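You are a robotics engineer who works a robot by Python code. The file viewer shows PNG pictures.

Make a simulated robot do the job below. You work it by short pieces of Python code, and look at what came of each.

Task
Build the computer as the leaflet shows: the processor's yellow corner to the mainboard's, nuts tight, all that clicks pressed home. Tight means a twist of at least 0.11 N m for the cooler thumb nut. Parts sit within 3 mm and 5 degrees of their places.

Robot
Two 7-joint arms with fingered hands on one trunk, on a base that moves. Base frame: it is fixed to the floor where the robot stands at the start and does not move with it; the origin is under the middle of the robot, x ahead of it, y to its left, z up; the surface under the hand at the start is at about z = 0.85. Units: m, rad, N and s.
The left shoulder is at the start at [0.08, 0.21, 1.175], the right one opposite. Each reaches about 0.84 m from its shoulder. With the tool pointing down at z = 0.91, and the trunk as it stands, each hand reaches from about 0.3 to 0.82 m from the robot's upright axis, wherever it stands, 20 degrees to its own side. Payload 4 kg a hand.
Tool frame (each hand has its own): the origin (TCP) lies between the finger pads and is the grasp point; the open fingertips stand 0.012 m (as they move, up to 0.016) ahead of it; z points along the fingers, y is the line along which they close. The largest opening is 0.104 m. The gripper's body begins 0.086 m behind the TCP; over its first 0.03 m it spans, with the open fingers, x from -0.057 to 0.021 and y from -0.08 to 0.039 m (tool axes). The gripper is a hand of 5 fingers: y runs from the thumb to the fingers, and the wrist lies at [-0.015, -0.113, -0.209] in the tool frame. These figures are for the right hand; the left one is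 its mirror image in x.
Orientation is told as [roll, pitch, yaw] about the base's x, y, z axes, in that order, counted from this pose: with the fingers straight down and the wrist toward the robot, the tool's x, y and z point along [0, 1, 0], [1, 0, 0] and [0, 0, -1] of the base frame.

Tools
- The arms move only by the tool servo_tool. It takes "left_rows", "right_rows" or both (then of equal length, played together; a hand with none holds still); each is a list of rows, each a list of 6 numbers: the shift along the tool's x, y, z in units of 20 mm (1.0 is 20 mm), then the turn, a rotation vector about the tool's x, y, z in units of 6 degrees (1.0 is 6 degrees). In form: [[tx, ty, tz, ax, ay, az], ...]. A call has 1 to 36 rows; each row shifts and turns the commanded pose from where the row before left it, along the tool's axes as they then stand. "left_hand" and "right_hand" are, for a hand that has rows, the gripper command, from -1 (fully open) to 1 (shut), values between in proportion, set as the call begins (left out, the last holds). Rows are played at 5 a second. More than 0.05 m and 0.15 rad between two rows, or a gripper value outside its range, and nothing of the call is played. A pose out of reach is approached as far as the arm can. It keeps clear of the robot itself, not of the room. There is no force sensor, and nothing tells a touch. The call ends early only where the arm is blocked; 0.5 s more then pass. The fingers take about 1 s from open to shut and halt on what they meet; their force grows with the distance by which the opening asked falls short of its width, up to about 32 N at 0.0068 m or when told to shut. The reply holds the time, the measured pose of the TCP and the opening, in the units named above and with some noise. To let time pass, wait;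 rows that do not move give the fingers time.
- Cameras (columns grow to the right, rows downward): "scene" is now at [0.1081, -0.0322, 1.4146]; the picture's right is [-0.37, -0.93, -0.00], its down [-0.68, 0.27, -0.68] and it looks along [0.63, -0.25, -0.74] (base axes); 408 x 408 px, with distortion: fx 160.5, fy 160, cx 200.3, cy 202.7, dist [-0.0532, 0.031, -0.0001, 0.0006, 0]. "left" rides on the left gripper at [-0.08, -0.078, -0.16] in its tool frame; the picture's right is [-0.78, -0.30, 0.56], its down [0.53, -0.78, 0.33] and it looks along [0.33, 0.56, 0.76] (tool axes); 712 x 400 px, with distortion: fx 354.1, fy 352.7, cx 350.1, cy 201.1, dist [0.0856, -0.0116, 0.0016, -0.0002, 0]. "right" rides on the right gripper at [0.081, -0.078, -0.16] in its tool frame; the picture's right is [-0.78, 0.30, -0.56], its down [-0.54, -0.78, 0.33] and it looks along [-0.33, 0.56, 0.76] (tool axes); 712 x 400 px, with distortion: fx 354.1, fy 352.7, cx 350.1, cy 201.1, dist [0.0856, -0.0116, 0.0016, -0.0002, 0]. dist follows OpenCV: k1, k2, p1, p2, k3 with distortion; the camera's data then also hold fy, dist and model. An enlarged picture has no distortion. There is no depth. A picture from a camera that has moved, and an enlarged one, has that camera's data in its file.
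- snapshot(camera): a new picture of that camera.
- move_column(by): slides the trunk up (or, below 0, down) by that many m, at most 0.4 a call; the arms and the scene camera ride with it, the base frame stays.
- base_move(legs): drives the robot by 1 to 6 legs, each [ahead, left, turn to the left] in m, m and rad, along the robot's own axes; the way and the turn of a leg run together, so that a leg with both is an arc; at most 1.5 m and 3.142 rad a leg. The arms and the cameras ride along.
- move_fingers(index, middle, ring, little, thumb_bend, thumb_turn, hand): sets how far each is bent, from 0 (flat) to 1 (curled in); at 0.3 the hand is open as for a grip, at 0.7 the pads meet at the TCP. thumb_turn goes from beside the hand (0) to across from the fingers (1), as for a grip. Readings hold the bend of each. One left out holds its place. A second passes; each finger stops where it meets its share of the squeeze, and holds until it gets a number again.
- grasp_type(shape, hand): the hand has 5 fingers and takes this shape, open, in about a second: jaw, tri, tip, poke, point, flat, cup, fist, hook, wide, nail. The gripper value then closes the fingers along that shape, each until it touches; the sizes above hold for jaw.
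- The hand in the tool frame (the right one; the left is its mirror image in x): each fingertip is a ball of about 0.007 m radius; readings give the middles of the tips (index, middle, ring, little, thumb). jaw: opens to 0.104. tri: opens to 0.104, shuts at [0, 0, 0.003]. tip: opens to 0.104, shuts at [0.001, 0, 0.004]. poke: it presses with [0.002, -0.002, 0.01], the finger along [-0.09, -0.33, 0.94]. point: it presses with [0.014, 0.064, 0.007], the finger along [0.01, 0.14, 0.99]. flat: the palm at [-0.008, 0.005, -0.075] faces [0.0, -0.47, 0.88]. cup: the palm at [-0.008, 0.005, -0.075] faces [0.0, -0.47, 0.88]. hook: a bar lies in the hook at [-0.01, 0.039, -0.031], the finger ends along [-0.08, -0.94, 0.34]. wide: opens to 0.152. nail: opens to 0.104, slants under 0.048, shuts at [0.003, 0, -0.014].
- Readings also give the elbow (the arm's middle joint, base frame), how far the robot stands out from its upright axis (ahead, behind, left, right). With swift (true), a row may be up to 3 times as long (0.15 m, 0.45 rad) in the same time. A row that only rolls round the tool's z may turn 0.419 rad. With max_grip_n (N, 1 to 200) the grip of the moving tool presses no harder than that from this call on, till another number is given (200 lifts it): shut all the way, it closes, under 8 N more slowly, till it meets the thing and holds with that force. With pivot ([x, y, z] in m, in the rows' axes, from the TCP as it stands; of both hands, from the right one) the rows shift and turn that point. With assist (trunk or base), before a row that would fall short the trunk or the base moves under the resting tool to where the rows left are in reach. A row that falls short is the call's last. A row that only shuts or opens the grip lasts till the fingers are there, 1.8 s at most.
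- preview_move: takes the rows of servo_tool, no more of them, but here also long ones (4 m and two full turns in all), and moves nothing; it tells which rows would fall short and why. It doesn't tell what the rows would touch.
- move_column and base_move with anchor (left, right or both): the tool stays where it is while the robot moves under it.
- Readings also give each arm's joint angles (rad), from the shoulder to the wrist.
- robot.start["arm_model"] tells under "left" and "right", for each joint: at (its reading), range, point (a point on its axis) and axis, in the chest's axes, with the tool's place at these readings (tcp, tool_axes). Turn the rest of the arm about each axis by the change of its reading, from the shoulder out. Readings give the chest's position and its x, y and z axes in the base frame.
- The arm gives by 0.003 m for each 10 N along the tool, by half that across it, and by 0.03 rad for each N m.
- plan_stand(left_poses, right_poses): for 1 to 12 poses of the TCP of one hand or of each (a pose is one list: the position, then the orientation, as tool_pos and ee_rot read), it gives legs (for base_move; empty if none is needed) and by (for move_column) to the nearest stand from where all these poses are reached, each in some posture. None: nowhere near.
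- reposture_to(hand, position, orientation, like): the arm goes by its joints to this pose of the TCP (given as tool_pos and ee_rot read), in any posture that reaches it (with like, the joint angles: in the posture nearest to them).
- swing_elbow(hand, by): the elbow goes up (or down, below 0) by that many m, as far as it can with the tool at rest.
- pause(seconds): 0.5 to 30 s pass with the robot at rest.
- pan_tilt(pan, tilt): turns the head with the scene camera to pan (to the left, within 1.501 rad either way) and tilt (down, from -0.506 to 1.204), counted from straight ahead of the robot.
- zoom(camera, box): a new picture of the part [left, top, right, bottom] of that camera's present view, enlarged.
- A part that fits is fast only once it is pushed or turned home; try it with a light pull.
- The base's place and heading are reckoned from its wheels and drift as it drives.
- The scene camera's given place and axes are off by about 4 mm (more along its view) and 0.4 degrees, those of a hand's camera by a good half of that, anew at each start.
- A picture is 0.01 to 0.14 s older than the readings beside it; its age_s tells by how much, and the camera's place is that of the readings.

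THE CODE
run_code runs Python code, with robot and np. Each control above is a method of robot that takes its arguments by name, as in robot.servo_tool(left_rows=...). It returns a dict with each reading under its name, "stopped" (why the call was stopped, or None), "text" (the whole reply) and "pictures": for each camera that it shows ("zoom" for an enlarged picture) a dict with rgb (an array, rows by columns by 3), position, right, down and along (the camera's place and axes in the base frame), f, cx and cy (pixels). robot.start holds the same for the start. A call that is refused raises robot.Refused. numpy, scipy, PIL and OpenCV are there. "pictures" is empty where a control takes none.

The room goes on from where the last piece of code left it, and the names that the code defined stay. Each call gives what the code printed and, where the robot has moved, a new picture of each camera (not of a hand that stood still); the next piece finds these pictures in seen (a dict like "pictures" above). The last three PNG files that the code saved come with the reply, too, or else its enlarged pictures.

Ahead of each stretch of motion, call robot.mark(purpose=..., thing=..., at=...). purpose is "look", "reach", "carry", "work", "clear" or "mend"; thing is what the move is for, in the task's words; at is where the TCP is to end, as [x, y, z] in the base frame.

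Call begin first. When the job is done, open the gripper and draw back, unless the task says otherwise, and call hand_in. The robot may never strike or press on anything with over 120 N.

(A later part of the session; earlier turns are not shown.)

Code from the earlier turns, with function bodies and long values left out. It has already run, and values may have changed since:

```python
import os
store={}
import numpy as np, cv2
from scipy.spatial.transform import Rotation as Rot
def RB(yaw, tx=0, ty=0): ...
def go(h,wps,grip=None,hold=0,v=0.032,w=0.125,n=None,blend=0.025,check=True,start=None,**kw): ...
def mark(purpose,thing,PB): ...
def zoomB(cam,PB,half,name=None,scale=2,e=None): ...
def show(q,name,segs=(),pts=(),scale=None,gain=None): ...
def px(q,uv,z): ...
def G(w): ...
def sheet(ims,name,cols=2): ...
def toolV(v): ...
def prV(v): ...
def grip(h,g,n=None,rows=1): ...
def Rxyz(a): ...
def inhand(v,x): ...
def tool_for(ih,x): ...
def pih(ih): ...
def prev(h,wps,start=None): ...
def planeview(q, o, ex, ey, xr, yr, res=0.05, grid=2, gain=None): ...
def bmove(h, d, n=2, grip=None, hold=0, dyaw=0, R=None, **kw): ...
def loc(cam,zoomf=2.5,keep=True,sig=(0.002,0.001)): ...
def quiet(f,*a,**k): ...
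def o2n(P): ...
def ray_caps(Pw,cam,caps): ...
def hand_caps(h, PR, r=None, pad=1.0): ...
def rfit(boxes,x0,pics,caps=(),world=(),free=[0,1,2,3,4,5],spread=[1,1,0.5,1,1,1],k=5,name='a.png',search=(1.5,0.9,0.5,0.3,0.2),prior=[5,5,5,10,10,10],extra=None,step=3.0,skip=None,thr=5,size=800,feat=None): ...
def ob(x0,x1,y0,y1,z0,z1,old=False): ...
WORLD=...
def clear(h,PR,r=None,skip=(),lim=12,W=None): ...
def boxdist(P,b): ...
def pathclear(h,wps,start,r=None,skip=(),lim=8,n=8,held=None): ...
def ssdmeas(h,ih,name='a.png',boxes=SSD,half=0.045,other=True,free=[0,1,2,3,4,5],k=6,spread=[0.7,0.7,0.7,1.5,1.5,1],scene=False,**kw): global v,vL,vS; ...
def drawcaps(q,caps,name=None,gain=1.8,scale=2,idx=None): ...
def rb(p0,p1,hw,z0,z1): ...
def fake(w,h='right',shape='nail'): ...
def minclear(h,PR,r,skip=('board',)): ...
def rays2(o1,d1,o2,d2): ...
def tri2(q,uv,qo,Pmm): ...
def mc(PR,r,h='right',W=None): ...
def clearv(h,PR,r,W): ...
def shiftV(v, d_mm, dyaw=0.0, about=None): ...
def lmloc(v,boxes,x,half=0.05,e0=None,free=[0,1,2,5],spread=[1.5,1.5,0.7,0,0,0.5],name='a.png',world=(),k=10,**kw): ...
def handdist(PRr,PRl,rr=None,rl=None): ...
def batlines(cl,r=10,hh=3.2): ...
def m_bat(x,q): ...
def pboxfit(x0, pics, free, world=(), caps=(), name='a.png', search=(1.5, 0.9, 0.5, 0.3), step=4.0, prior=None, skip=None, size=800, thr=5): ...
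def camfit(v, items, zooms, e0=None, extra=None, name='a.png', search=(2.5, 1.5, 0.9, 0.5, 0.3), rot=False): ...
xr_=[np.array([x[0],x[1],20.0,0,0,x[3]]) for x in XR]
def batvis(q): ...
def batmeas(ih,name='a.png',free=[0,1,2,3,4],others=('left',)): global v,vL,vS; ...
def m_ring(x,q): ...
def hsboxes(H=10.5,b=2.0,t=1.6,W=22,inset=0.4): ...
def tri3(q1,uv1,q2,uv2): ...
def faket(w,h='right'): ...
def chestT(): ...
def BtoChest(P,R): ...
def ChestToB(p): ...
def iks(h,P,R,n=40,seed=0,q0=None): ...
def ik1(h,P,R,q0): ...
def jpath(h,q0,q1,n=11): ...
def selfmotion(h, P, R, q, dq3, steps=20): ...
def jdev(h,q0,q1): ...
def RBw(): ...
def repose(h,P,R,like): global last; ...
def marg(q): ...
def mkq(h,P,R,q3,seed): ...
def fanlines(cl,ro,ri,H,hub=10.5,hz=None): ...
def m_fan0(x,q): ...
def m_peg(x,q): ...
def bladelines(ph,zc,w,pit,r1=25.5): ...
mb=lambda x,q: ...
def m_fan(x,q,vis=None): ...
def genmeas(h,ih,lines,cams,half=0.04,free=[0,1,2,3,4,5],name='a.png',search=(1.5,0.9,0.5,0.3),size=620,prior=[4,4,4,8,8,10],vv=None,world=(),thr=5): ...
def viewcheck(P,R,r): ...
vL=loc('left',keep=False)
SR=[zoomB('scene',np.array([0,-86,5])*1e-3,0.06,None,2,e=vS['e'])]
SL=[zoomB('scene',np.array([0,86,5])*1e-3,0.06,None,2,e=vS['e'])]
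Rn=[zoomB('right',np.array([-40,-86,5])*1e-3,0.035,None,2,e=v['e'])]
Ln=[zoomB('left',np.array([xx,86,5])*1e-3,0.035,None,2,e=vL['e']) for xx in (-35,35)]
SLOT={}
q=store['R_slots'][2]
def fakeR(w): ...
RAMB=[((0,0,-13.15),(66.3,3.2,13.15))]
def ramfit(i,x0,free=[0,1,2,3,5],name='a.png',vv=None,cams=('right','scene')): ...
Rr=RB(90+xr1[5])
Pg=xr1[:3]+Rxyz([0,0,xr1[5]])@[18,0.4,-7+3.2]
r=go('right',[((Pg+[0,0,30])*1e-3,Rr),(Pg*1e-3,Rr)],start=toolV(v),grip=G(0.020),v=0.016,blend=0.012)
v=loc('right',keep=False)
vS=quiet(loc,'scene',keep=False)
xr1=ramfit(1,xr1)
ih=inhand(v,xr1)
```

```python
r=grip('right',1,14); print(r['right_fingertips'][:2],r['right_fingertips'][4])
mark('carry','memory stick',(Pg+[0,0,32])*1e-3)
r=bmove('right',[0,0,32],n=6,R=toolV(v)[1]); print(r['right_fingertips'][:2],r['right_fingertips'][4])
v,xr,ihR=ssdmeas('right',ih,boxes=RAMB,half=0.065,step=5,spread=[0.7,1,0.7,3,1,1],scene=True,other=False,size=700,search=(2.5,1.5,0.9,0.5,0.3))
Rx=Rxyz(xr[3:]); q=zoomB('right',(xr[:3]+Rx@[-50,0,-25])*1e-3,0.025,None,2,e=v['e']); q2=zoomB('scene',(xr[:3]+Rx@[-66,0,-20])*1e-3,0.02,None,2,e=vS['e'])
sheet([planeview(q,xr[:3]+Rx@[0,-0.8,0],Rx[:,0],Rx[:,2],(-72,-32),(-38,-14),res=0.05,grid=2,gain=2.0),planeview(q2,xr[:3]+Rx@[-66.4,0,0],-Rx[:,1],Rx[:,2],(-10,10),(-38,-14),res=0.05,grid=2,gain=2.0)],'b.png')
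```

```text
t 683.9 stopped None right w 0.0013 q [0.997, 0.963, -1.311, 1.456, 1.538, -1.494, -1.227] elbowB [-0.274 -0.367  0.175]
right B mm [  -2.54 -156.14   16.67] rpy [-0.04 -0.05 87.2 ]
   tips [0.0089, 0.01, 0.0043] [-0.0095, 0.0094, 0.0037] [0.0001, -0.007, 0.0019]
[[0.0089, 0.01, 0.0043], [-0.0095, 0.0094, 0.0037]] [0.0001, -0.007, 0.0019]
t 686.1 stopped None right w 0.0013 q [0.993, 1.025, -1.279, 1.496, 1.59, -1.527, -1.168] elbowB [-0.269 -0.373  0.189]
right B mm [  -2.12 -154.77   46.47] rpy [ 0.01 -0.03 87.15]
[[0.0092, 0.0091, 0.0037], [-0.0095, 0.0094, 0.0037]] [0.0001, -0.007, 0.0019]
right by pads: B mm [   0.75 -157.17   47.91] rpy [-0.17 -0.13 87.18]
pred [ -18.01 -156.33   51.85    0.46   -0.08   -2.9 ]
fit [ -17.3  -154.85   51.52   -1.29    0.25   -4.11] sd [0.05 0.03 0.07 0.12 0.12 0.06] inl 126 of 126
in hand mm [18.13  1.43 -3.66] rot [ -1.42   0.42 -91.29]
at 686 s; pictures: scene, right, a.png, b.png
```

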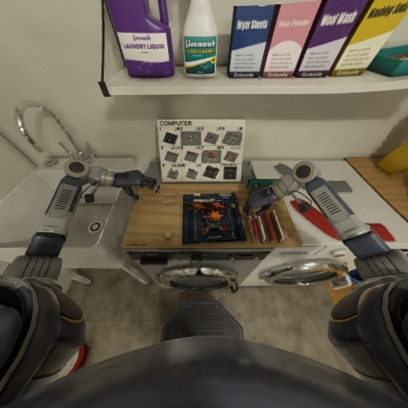

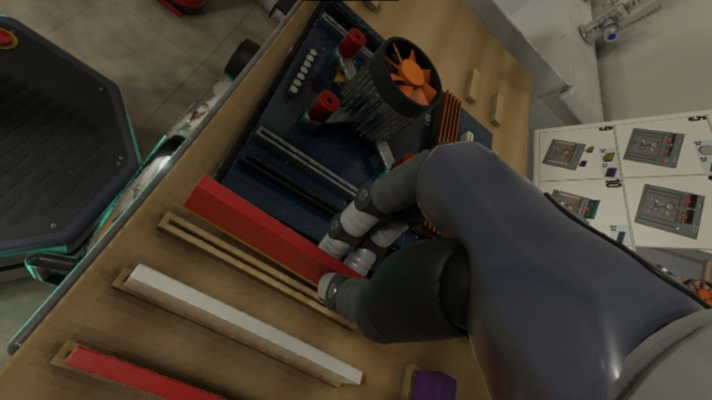

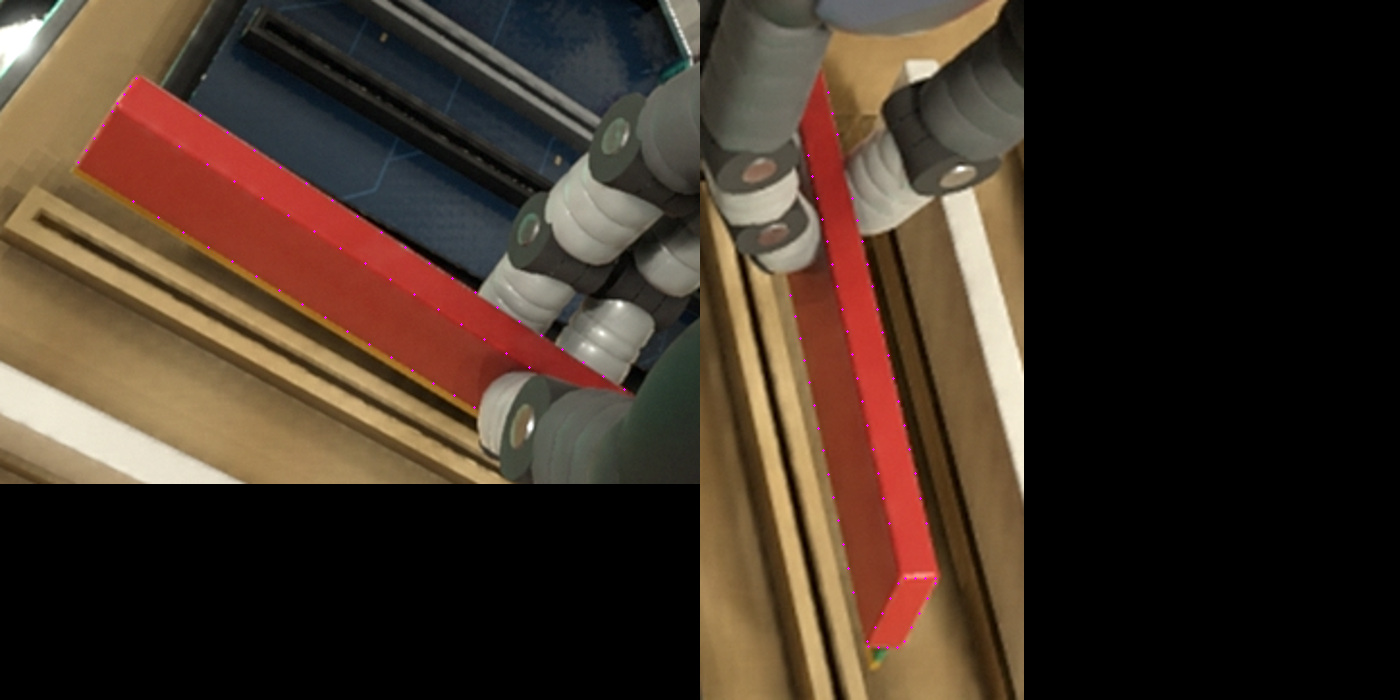

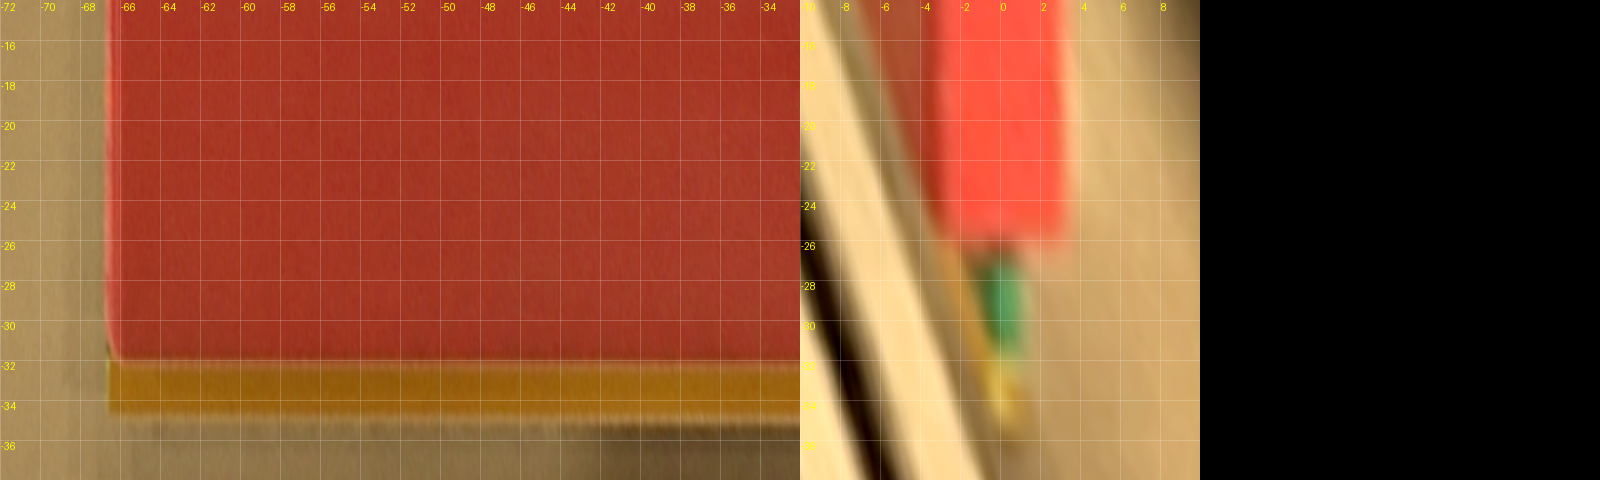

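```python
import inspect
for k,w in WORLD.items():
    print(k, w)
print(prV(v))
print(prV(vL))
```

```text
board [array([33.,  0., -8.]), array([138., 122.,   8.]), 0.0]
gpu [array([ 192.9077, -261.4511,   20.    ]), array([ 7.75, 74.25, 36.  ]), -2.83]
plug [array([ 116.15, -197.9 ,    1.75]), array([25.426,  7.5  , 17.75 ]), np.float64(-92.59232989981136)]
plugholder [array([ 117.5, -198. ,  -12. ]), array([30.0375, 11.5   ,  4.    ]), np.float64(-92.86240522611175)]
card [array([ 112.4 , -299.25,   15.65]), array([30.0874,  0.9   , 20.65  ]), np.float64(-92.85765038964855)]
slot1 [array([123.8,  30.2,   5.5]), array([ 3.8, 47.2,  5.5]), 0.0]
slot2 [array([159.75,  59.75,   5.5 ]), array([ 3.95, 15.55,  5.5 ]), 0.0]
power [array([155.5, -70. ,   6.5]), array([ 6.5, 25. ,  6.5]), 0.0]
cooler [array([-0.6, -0.4, 34.5]), array([29.4, 29.4, 34.5]), 0, 'cyl']
ram1 [array([ -17.6148, -156.1356,    2.3   ]), array([66.5,  3.3, 18.3]), np.float64(-2.8999999999999972)]
ram2 [array([ -19.5148, -191.7356,    2.3   ]), array([66.5,  3.3, 18.3]), np.float64(-2.8999999999999972)]
ram3 [array([ -21.5148, -227.5356,    2.3   ]), array([66.5,  3.3, 18.3]), np.float64(-2.8999999999999972)]
ram4 [array([ -23.3148, -263.2356,    2.3   ]), array([66.5,  3.3, 18.3]), np.float64(-2.9000000000000097)]
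rs74 [array([ 0.  , 74.  ,  3.55]), array([69.4 ,  3.5 ,  3.55]), 0.0]
rs98 [array([ 0.  , 98.  ,  3.55]), array([69.4 ,  3.5 ,  3.55]), 0.0]
rs-74 [array([  0.  , -74.  ,   3.55]), array([69.4 ,  3.5 ,  3.55]), 0.0]
rs-98 [array([  0.  , -98.  ,   3.55]), array([69.4 ,  3.5 ,  3.55]), 0.0]
nut11 [array([40.  , 40.  , 17.25]), array([ 7.5 ,  7.5 , 17.25]), 0.0, 'cyl']
nut1-1 [array([ 40.  , -40.  ,  17.25]), array([ 7.5 ,  7.5 , 17.25]), 0.0, 'cyl']
nut-11 [array([-40.  ,  40.  ,  17.25]), array([ 7.5 ,  7.5 , 17.25]), 0.0, 'cyl']
nut-1-1 [array([-40.  , -40.  ,  17.25]), array([ 7.5 ,  7.5 , 17.25]), 0.0, 'cyl']
ramh1 [array([ -17.1155, -156.1609,  -12.5   ]), array([72. ,  6.2,  3.5]), np.float64(-2.89999999999999)]
ramh2 [array([ -19.0155, -191.7609,  -12.5   ]), array([72. ,  6.2,  3.5]), np.float64(-2.89999999999999)]
ramh3 [array([ -21.0155, -227.5609,  -12.5   ]), array([72. ,  6.2,  3.5]), np.float64(-2.89999999999999)]
ramh4 [array([ -22.8155, -263.2609,  -12.5   ]), array([72. ,  6.2,  3.5]), np.float64(-2.900000000000012)]
cardblk [array([ 108.5 , -301.5 ,   12.25]), array([20.025,  4.   , 16.25 ]), np.float64(-92.86240522611175)]
cardh [array([ 112. , -298.5,  -10.5]), array([18.527,  7.3  ,  5.5  ]), np.float64(-93.09405805891711)]
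hs2 [array([ 89.7, -30. ,   7.2]), array([11. , 40. ,  7.2]), 0.0]
bat [array([ 92. , -99.8,   1.6]), array([12.5, 12.5,  1.6]), 0, 'cyl']
hs1 [array([89.7, 66. ,  7.2]), array([11. , 40. ,  7.2]), 0.0]
right by pads: B mm [   0.75 -157.17   47.91] rpy [-0.17 -0.13 87.18]
None
left by pads: B mm [ 87.84 253.39 102.19] rpy [  0.16 -24.77 -79.79]
None
at 686 s; pictures: none, as the robot has not moved
```

```python
from PIL import Image
for cam,nm in (('scene','a.png'),('right','b.png'),('left','c.png')):
    r=robot.snapshot(camera=cam)
    im=r['pictures'][cam]['rgb']
    Image.fromarray(np.array(im,dtype=np.uint8)).resize((im.shape[1]*2,im.shape[0]*2),Image.LANCZOS).save(nm)
print(r['text'])
```

```text
taken
at 686 s; pictures: a.png, b.png, c.png
```

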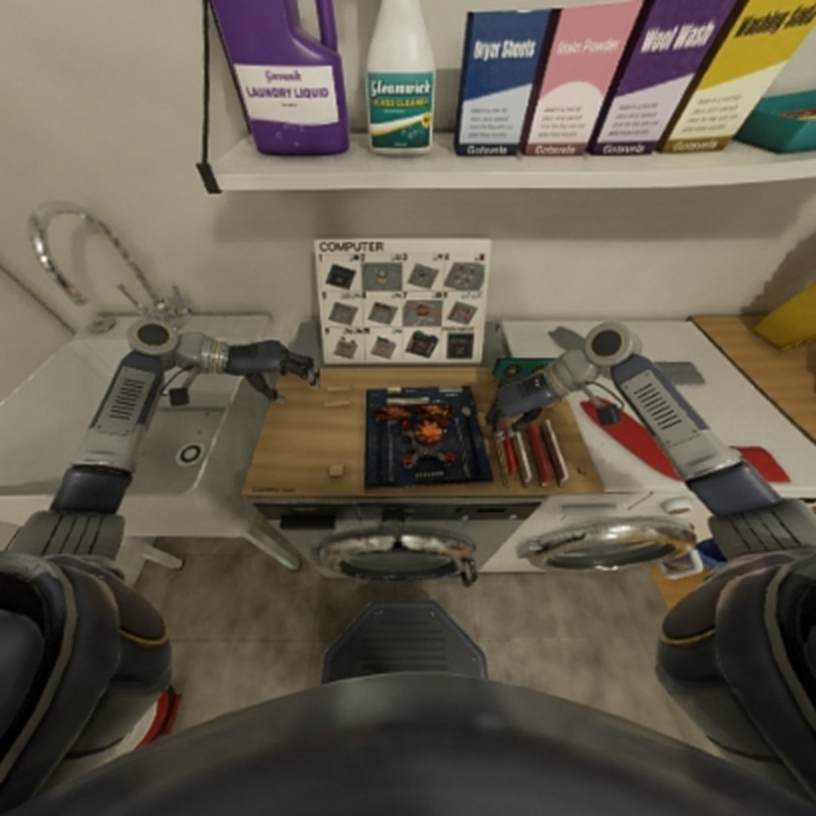

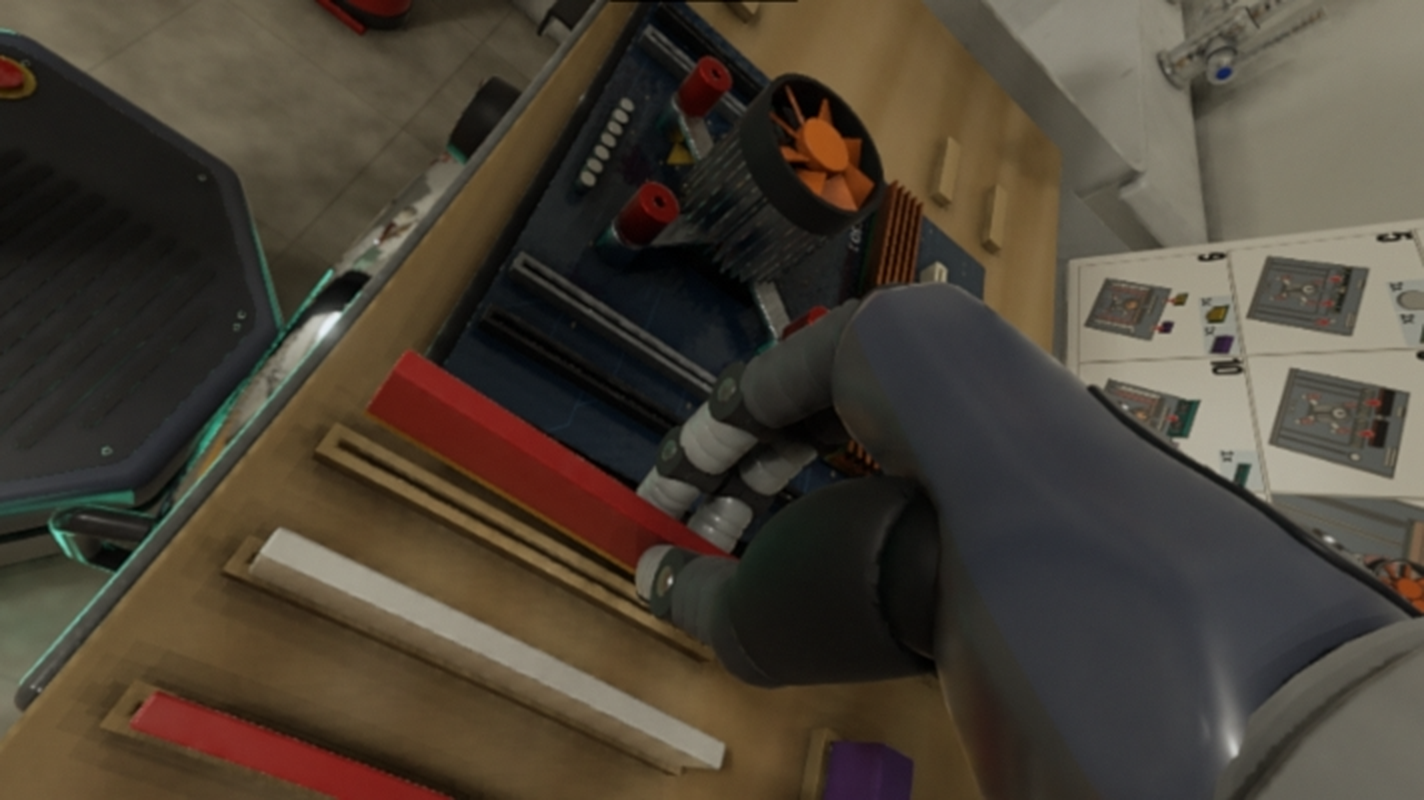

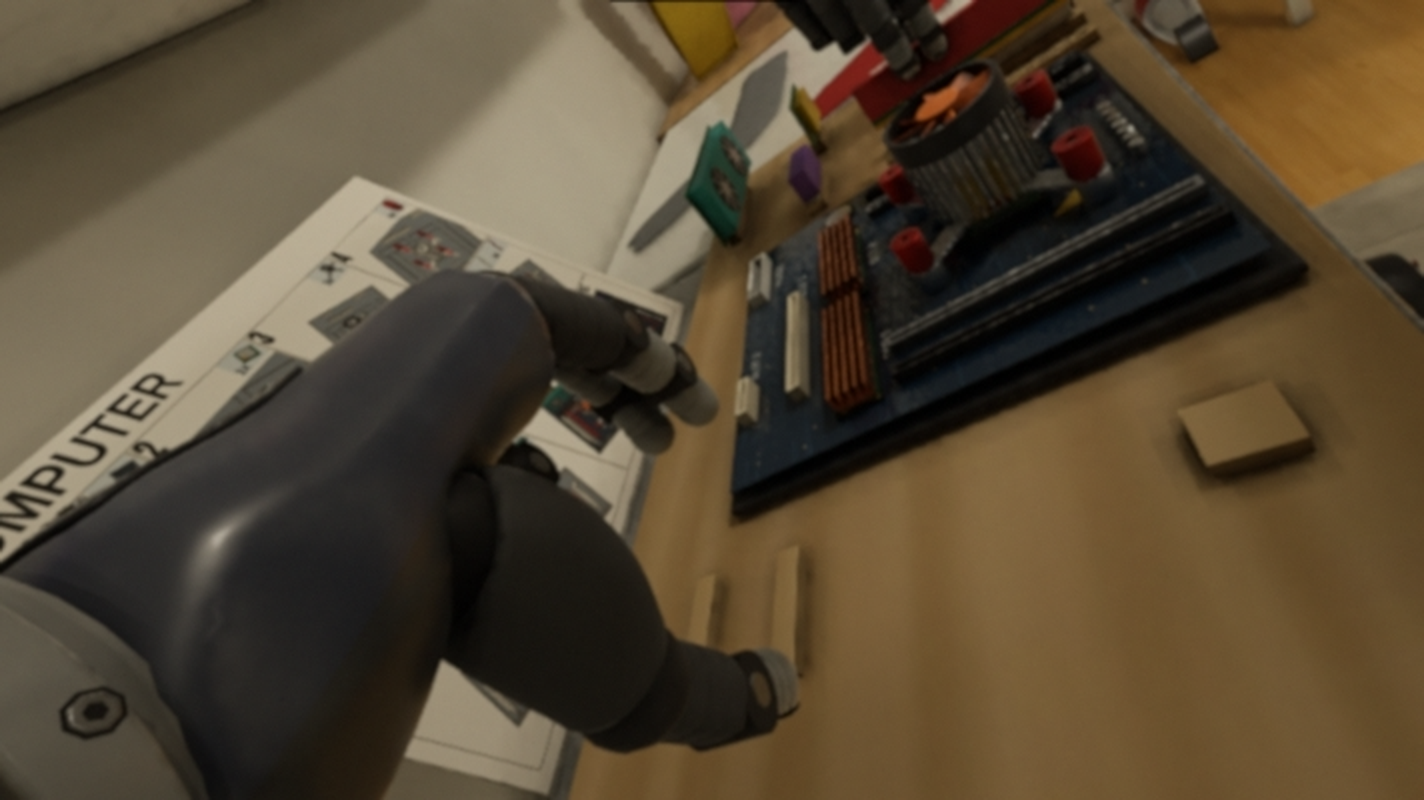

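```python
WORLD.pop('ram1',None)
xt=np.array([0,-73.9,46.0,0,0,0]); Pt,Rt=tool_for(ihR,xt)
print(Pt*1e3, Rot.from_matrix(Rt@RB(0).T).as_euler('xyz',degrees=True))
xm=np.array([-2,-80,52.0,0,0,0]); Pm,Rm=tool_for(ihR,xm)
wps=[(Pm,Rm),(Pt,Rt)]
print(pathclear('right',wps,toolV(v),held=(ihR,RAMB)))
print(prev('right',wps,toolV(v)))
for zt in (42,35,33):
    print(zt, clear('right',tool_for(ihR,[0,-73.9,zt,0,0,0])))
```

```text
[ 18.1854 -74.8359  42.448 ] [-0.4551 -1.4087 91.2941]
    (7.2, 'cooler:mid_prox', [18.0, -75.0, 42.0])
None
every row is in reach
42 ['cooler:mid_prox 6.1', 'nut1-1:mid_tip 10.5']
35 ['cooler:mid_prox 6.0', 'nut1-1:mid_mid 6.5']
33 ['cooler:mid_prox 6.0', 'nut1-1:mid_mid 5.4']
at 686 s; pictures: scene
```

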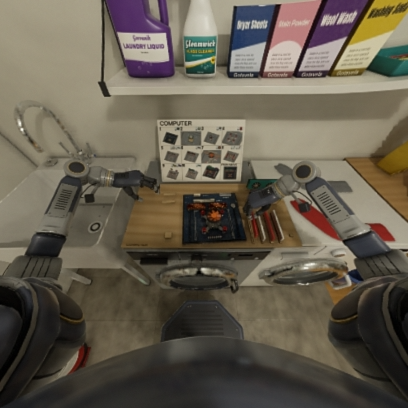

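```python
mark('carry','red memory stick',Pt)
go('right',wps,start=toolV(v))
v,xr,ihR=ssdmeas('right',ihR,boxes=RAMB,half=0.075,step=5,scene=True,other=True)
print(np.round(xr,2))
```

```text
t 687.6 stopped None right w 0.0013 q [0.771, 1.018, -1.278, 1.452, 1.566, -1.433, -1.089] elbowB [-0.222 -0.342  0.189]
right B mm [ 16.29 -73.41  43.73] rpy [-0.21 -1.25 90.92]
right by pads: B mm [ 18.63 -75.18  42.23] rpy [-0.18 -1.3  90.87]
pred [  0.47 -74.1   45.87  -0.12   0.28  -0.42]
fit [  0.12 -74.21  45.81  -0.27   0.6   -0.51] sd [0.05 0.04 0.04 0.17 0.06 0.06] inl 157 of 171
in hand mm [18.49  1.33 -3.61] rot [ -1.57   0.74 -91.39]
[  0.12 -74.21  45.81  -0.27   0.6   -0.51]
at 688 s; pictures: scene, right, a.png
```

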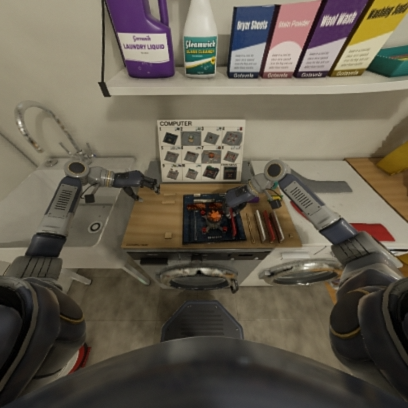

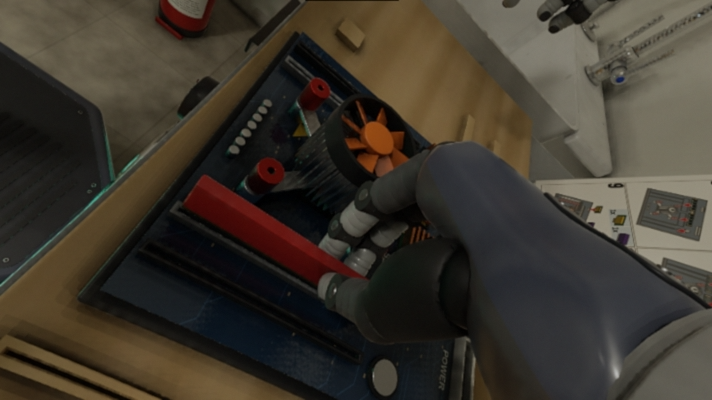

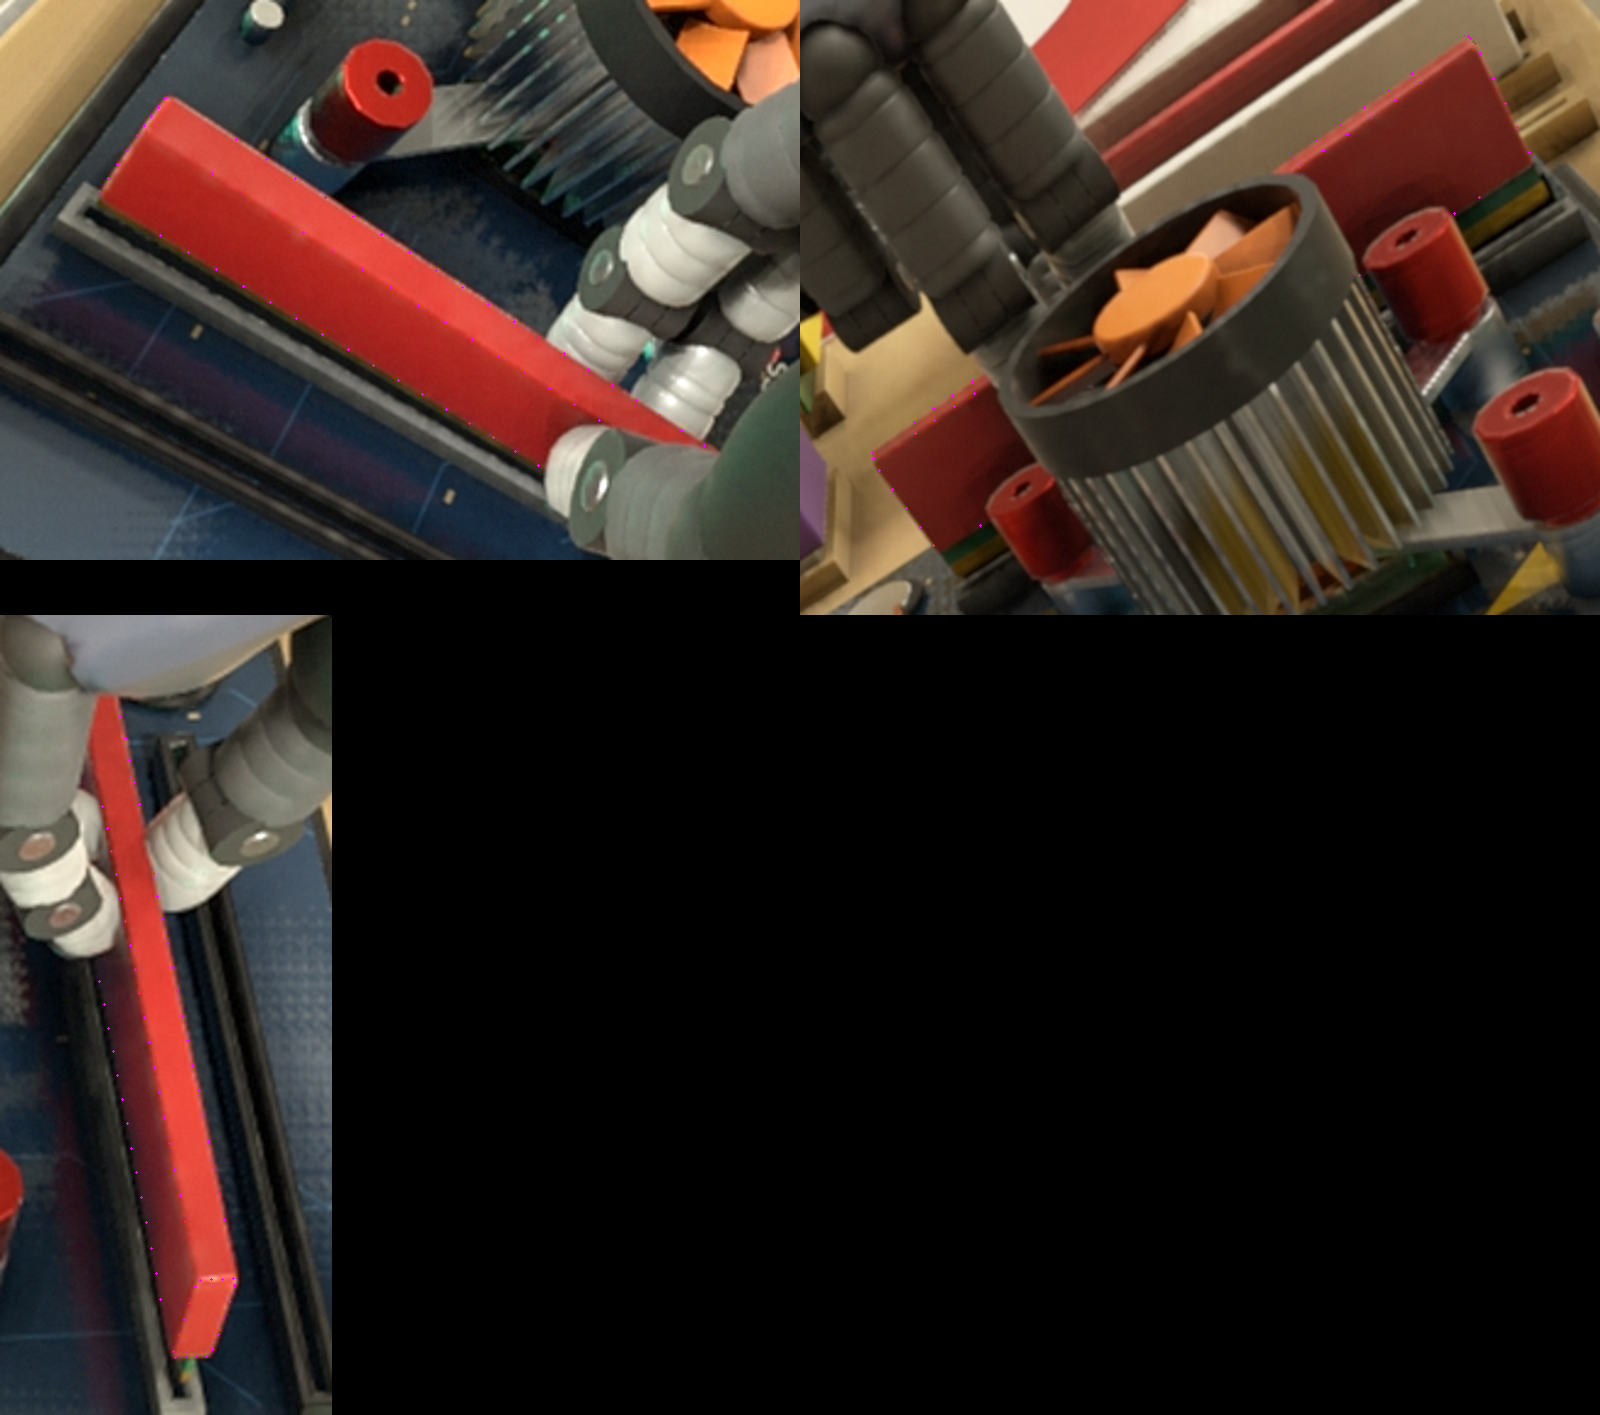

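```python
def boxsegs(c,h,R=np.eye(3),P=np.zeros(3)):
    import itertools
    c=np.array(c,float);h=np.array(h,float); V=[P+R@(c+h*np.array(s)) for s in itertools.product((-1,1),repeat=3)]
    E=[(0,1),(2,3),(4,5),(6,7),(0,2),(1,3),(4,6),(5,7),(0,4),(1,5),(2,6),(3,7)]
    return [(V[a]*1e-3,V[b]*1e-3) for a,b in E]
TAB=((0,0,-30.65),(66.5,0.8,4.35))
def tabsegs(x): return boxsegs(*TAB,Rxyz(x[3:6]),np.array(x[:3]))
ims=[]
for cam,vv,P in (('left',vL,(-60,-74,12)),('left',vL,(60,-74,12)),('scene',vS,(-62,-74,12)),('right',v,(-60,-74,12))):
    q=zoomB(cam,np.array(P)*1e-3,0.018,None,2,e=vv['e'])
    im=show(q,'t.png',segs=tabsegs(xr)+boxsegs((0,-73.9,7),(66.8,1.9,0)),gain=1.8)
    ims.append(Image.open('t.png').copy().resize((700,int(700*Image.open('t.png').size[1]/Image.open('t.png').size[0]))))
sheet(ims,'a.png')
import os; os.remove('t.png')
```

```text
Traceback (most recent call last):
  File "code318", line 11, in <module>
    im=show(q,'t.png',segs=tabsegs(xr)+boxsegs((0,-73.9,7),(66.8,1.9,0)),gain=1.8)
TypeError: 'numpy.float64' object is not iterable
at 688 s; pictures: 4626_zoom.png
```

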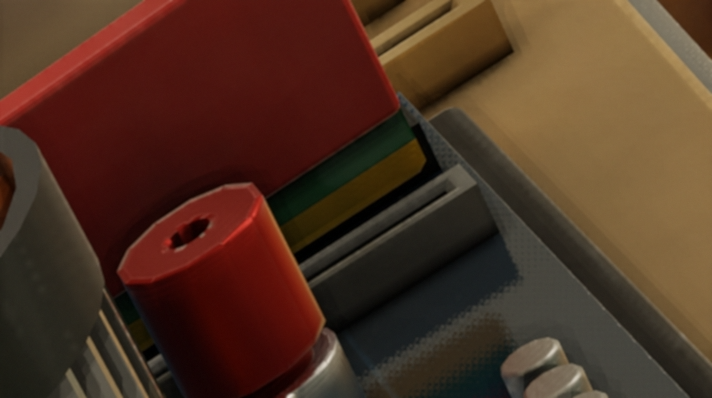

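```python
import types
fs=[(k,f) for k,f in globals().items() if isinstance(f,types.FunctionType)]
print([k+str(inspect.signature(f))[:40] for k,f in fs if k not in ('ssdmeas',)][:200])
print(q.keys())
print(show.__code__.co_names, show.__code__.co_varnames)
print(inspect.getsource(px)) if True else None
```

```text
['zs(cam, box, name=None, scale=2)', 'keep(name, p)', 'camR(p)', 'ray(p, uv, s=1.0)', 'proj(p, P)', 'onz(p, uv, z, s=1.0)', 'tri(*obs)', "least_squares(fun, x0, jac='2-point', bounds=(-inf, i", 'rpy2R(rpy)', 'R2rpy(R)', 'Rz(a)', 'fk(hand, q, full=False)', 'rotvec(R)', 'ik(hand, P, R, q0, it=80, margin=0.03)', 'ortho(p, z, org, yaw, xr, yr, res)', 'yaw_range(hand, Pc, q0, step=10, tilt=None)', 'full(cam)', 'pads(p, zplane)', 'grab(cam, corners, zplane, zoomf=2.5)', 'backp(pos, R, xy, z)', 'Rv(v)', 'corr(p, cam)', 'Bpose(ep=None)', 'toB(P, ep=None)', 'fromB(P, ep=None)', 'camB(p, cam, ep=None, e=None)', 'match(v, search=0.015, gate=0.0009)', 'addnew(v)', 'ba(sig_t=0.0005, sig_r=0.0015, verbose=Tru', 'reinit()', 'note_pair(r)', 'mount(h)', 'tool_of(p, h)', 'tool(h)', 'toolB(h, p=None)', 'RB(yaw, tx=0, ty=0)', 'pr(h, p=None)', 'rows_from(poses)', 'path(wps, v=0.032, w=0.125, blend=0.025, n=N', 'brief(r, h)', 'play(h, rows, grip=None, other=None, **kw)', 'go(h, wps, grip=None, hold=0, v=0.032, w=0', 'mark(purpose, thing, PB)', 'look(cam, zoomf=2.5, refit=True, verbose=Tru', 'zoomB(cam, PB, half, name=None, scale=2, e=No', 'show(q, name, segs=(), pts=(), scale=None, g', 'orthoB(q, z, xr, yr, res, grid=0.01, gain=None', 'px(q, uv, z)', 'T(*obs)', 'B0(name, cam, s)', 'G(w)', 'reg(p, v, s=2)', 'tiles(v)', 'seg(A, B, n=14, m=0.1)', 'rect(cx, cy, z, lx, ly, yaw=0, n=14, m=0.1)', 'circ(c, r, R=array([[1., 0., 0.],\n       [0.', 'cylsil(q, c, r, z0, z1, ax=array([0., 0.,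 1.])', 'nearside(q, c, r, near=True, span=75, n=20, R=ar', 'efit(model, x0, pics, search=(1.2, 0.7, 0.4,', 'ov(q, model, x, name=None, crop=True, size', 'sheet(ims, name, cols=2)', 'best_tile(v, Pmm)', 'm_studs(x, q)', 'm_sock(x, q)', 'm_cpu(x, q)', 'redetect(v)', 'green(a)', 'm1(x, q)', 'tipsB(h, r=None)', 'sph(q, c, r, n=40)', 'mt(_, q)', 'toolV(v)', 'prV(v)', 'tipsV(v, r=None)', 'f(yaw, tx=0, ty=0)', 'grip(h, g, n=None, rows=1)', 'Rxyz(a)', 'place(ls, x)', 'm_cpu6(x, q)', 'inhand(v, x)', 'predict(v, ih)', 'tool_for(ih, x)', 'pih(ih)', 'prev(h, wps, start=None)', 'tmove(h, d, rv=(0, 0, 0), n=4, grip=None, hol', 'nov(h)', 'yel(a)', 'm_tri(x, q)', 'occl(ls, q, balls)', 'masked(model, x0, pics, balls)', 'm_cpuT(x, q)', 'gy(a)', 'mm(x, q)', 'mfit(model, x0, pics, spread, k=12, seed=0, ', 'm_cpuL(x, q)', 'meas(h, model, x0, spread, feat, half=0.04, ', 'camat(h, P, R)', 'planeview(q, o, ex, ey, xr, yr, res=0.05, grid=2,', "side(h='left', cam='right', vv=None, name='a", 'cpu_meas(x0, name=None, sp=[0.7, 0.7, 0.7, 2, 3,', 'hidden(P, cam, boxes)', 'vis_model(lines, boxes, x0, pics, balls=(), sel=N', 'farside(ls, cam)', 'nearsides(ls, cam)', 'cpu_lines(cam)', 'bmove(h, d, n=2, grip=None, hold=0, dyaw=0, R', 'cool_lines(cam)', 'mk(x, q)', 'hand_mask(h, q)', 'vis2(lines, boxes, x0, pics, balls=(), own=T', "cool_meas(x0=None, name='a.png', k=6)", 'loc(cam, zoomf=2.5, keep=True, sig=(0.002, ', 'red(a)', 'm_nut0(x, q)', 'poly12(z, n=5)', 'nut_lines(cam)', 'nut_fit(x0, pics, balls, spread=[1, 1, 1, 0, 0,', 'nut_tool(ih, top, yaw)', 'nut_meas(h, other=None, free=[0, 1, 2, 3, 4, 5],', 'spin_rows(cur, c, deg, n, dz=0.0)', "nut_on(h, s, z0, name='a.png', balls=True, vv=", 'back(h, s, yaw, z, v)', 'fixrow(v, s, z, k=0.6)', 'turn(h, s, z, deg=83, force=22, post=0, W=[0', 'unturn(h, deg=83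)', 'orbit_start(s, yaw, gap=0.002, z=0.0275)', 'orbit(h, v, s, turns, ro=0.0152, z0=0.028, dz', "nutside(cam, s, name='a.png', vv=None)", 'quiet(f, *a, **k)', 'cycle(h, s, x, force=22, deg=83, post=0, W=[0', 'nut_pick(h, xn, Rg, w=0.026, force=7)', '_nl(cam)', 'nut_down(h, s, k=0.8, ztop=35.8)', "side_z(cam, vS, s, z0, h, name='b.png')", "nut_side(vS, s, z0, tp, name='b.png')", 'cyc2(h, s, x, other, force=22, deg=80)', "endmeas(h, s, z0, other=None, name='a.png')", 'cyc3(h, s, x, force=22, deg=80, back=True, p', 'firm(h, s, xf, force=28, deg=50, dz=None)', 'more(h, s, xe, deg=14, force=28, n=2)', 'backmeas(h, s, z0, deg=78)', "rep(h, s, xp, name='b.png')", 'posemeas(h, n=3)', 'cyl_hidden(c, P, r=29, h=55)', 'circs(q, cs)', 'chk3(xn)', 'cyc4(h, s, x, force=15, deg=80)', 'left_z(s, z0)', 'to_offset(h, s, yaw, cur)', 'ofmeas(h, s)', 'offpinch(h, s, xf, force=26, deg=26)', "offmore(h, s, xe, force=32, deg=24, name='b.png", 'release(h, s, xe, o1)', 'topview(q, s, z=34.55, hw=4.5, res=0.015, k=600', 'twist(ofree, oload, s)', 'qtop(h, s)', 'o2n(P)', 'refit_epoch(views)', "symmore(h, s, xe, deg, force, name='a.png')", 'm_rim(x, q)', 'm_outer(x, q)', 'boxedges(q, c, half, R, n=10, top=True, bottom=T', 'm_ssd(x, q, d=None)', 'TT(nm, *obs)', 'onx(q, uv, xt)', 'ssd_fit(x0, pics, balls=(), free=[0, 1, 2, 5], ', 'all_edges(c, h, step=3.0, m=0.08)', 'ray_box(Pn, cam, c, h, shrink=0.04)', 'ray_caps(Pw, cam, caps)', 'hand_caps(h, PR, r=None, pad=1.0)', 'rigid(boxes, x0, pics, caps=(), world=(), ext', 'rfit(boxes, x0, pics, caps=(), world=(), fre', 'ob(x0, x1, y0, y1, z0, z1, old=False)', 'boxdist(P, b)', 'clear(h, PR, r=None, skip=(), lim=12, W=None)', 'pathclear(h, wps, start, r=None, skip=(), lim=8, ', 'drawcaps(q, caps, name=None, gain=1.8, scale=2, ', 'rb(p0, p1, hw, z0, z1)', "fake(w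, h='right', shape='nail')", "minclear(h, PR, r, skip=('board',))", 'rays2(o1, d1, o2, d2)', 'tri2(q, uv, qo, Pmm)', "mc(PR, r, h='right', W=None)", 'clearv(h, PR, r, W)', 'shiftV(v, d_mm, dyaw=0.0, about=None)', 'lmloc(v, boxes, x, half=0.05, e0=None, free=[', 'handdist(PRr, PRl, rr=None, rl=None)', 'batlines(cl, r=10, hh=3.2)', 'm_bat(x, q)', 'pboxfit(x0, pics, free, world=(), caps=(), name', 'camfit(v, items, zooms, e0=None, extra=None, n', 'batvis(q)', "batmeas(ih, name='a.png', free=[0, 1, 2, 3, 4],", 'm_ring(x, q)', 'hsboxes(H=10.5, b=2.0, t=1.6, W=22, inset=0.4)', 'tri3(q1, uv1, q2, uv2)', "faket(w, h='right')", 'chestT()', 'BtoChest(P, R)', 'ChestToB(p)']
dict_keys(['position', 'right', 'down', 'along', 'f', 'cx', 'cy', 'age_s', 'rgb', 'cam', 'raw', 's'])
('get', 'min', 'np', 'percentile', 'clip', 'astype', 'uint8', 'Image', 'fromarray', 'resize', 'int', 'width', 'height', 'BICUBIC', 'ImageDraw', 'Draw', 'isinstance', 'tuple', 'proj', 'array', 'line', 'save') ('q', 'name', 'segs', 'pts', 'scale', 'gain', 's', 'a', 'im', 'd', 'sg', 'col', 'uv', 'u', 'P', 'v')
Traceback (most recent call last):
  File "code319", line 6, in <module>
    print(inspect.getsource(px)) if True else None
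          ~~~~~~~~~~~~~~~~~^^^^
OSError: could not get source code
at 688 s; pictures: none, as the robot has not moved
```

```python
def boxsegs(c,h,R=np.eye(3),P=np.zeros(3),col=(255,0,255)):
    import itertools
    c=np.array(c,float);h=np.array(h,float); V=[P+R@(c+h*np.array(s)) for s in itertools.product((-1,1),repeat=3)]
    E=[(0,1),(2,3),(4,5),(6,7),(0,2),(1,3),(4,6),(5,7),(0,4),(1,5),(2,6),(3,7)]
    return [(np.array([V[a]*1e-3,V[b]*1e-3]),col) for a,b in E]
import os
def closeups(items,segs,name='a.png',half=0.018,gain=1.8,size=780,cols=2):
    ims=[]
    for cam,vv,P in items:
        q=zoomB(cam,np.array(P)*1e-3,half,None,2,e=vv['e'])
        show(q,'/tmp/t.png',segs=segs,gain=gain)
        im=Image.open('/tmp/t.png').copy(); ims.append(im.resize((size,int(size*im.size[1]/im.size[0]))))
    sheet(ims,name,cols)
closeups((('left',vL,(-60,-74,12)),('left',vL,(60,-74,12)),('scene',vS,(-62,-74,12)),('right',v,(-60,-74,12))),tabsegs(xr)+boxsegs((0,-73.9,7),(66.8,1.9,0),col=(0,255,255)))
```

```text
at 688 s; pictures: t.png, a.png
```

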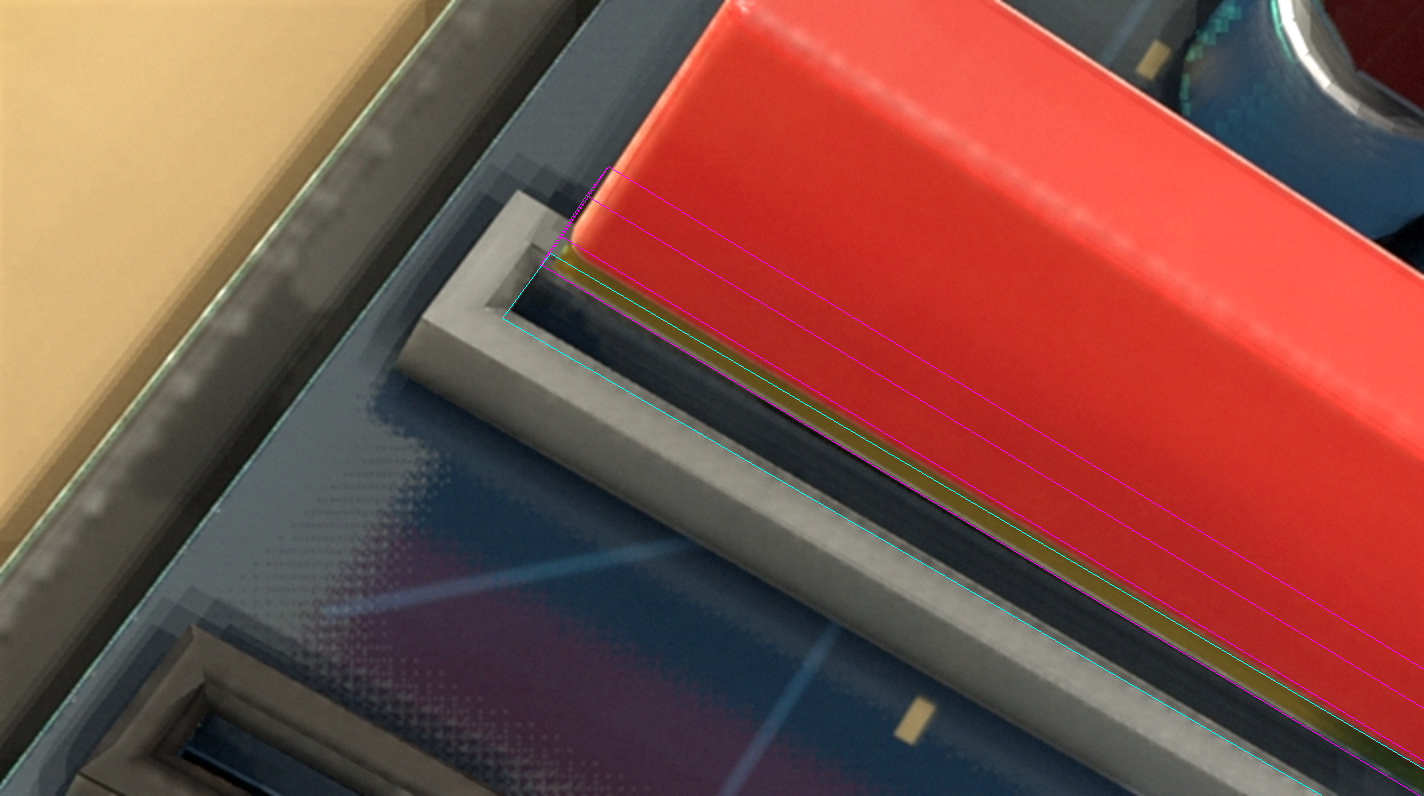

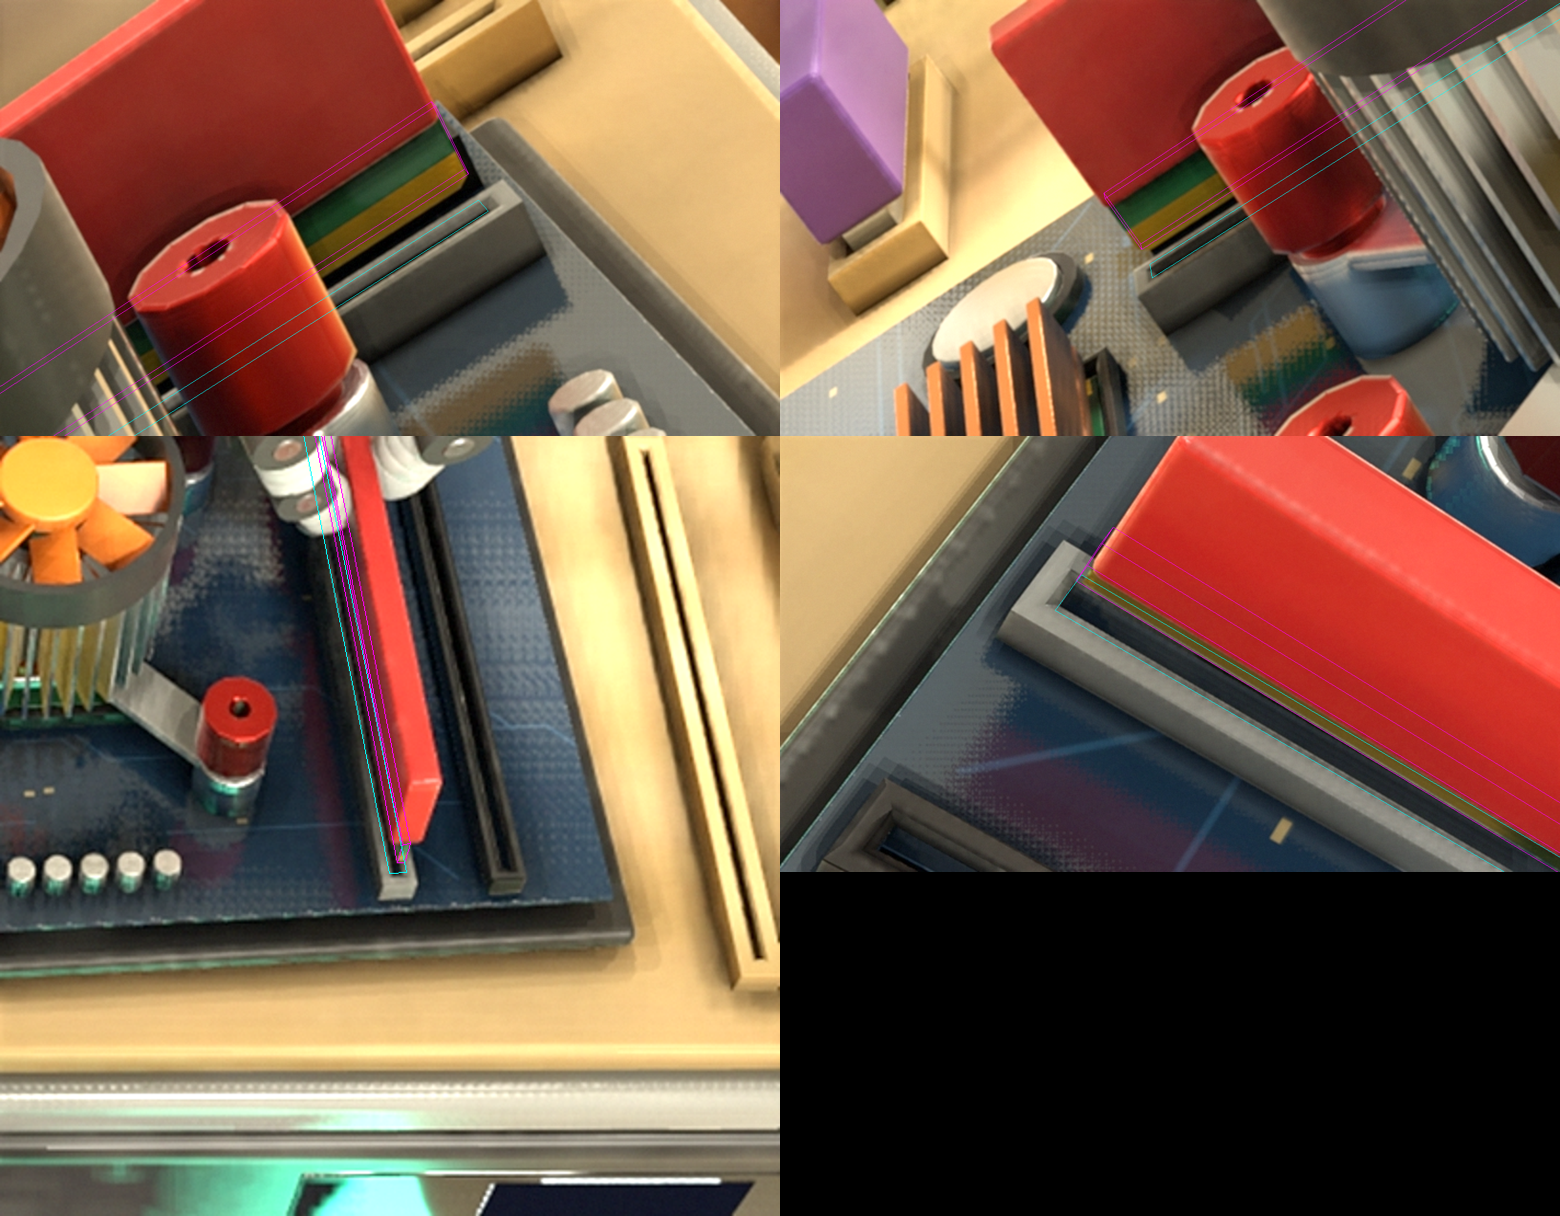

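```python
w1=tool_for(ihR,[0.1,-73.85,43.5,0,0,0.05]); w2=tool_for(ihR,[0.1,-73.85,38.0,0,0,0.05])
mark('carry','red memory stick',w2[0])
go('right',[w1,w2],start=toolV(v),n=4,blend=0.001)
v,xr,ihR=ssdmeas('right',ihR,boxes=RAMB,half=0.075,step=5,scene=True,other=True)
closeups((('left',vL,(-60,-74,12)),('left',vL,(60,-74,12)),('scene',vS,(-62,-74,12)),('right',v,(-60,-74,12))),tabsegs(xr)+boxsegs((0,-73.9,7),(66.8,1.9,0),col=(0,255,255)),name='b.png')
```

```text
t 688.6 stopped None right w 0.002 q [0.775, 1.005, -1.283, 1.45, 1.553, -1.424, -1.108] elbowB [-0.224 -0.344  0.182]
right B mm [ 17.27 -72.96  37.7 ] rpy [-0.87 -1.19 91.38]
right by pads: B mm [ 19.01 -74.51  37.54] rpy [-0.82 -1.36 91.34]
pred [  0.45 -73.69  40.91  -0.19  -0.05  -0.05]
fit [  0.2  -74.4   41.86   0.89   1.3   -0.36] sd [0.05 0.04 0.05 0.2  0.06 0.06] inl 165 of 178
in hand mm [18.74  0.66 -4.58] rot [ -0.49   2.08 -91.73]
at 689 s; pictures: scene, right, a.png, t.png, b.png
```

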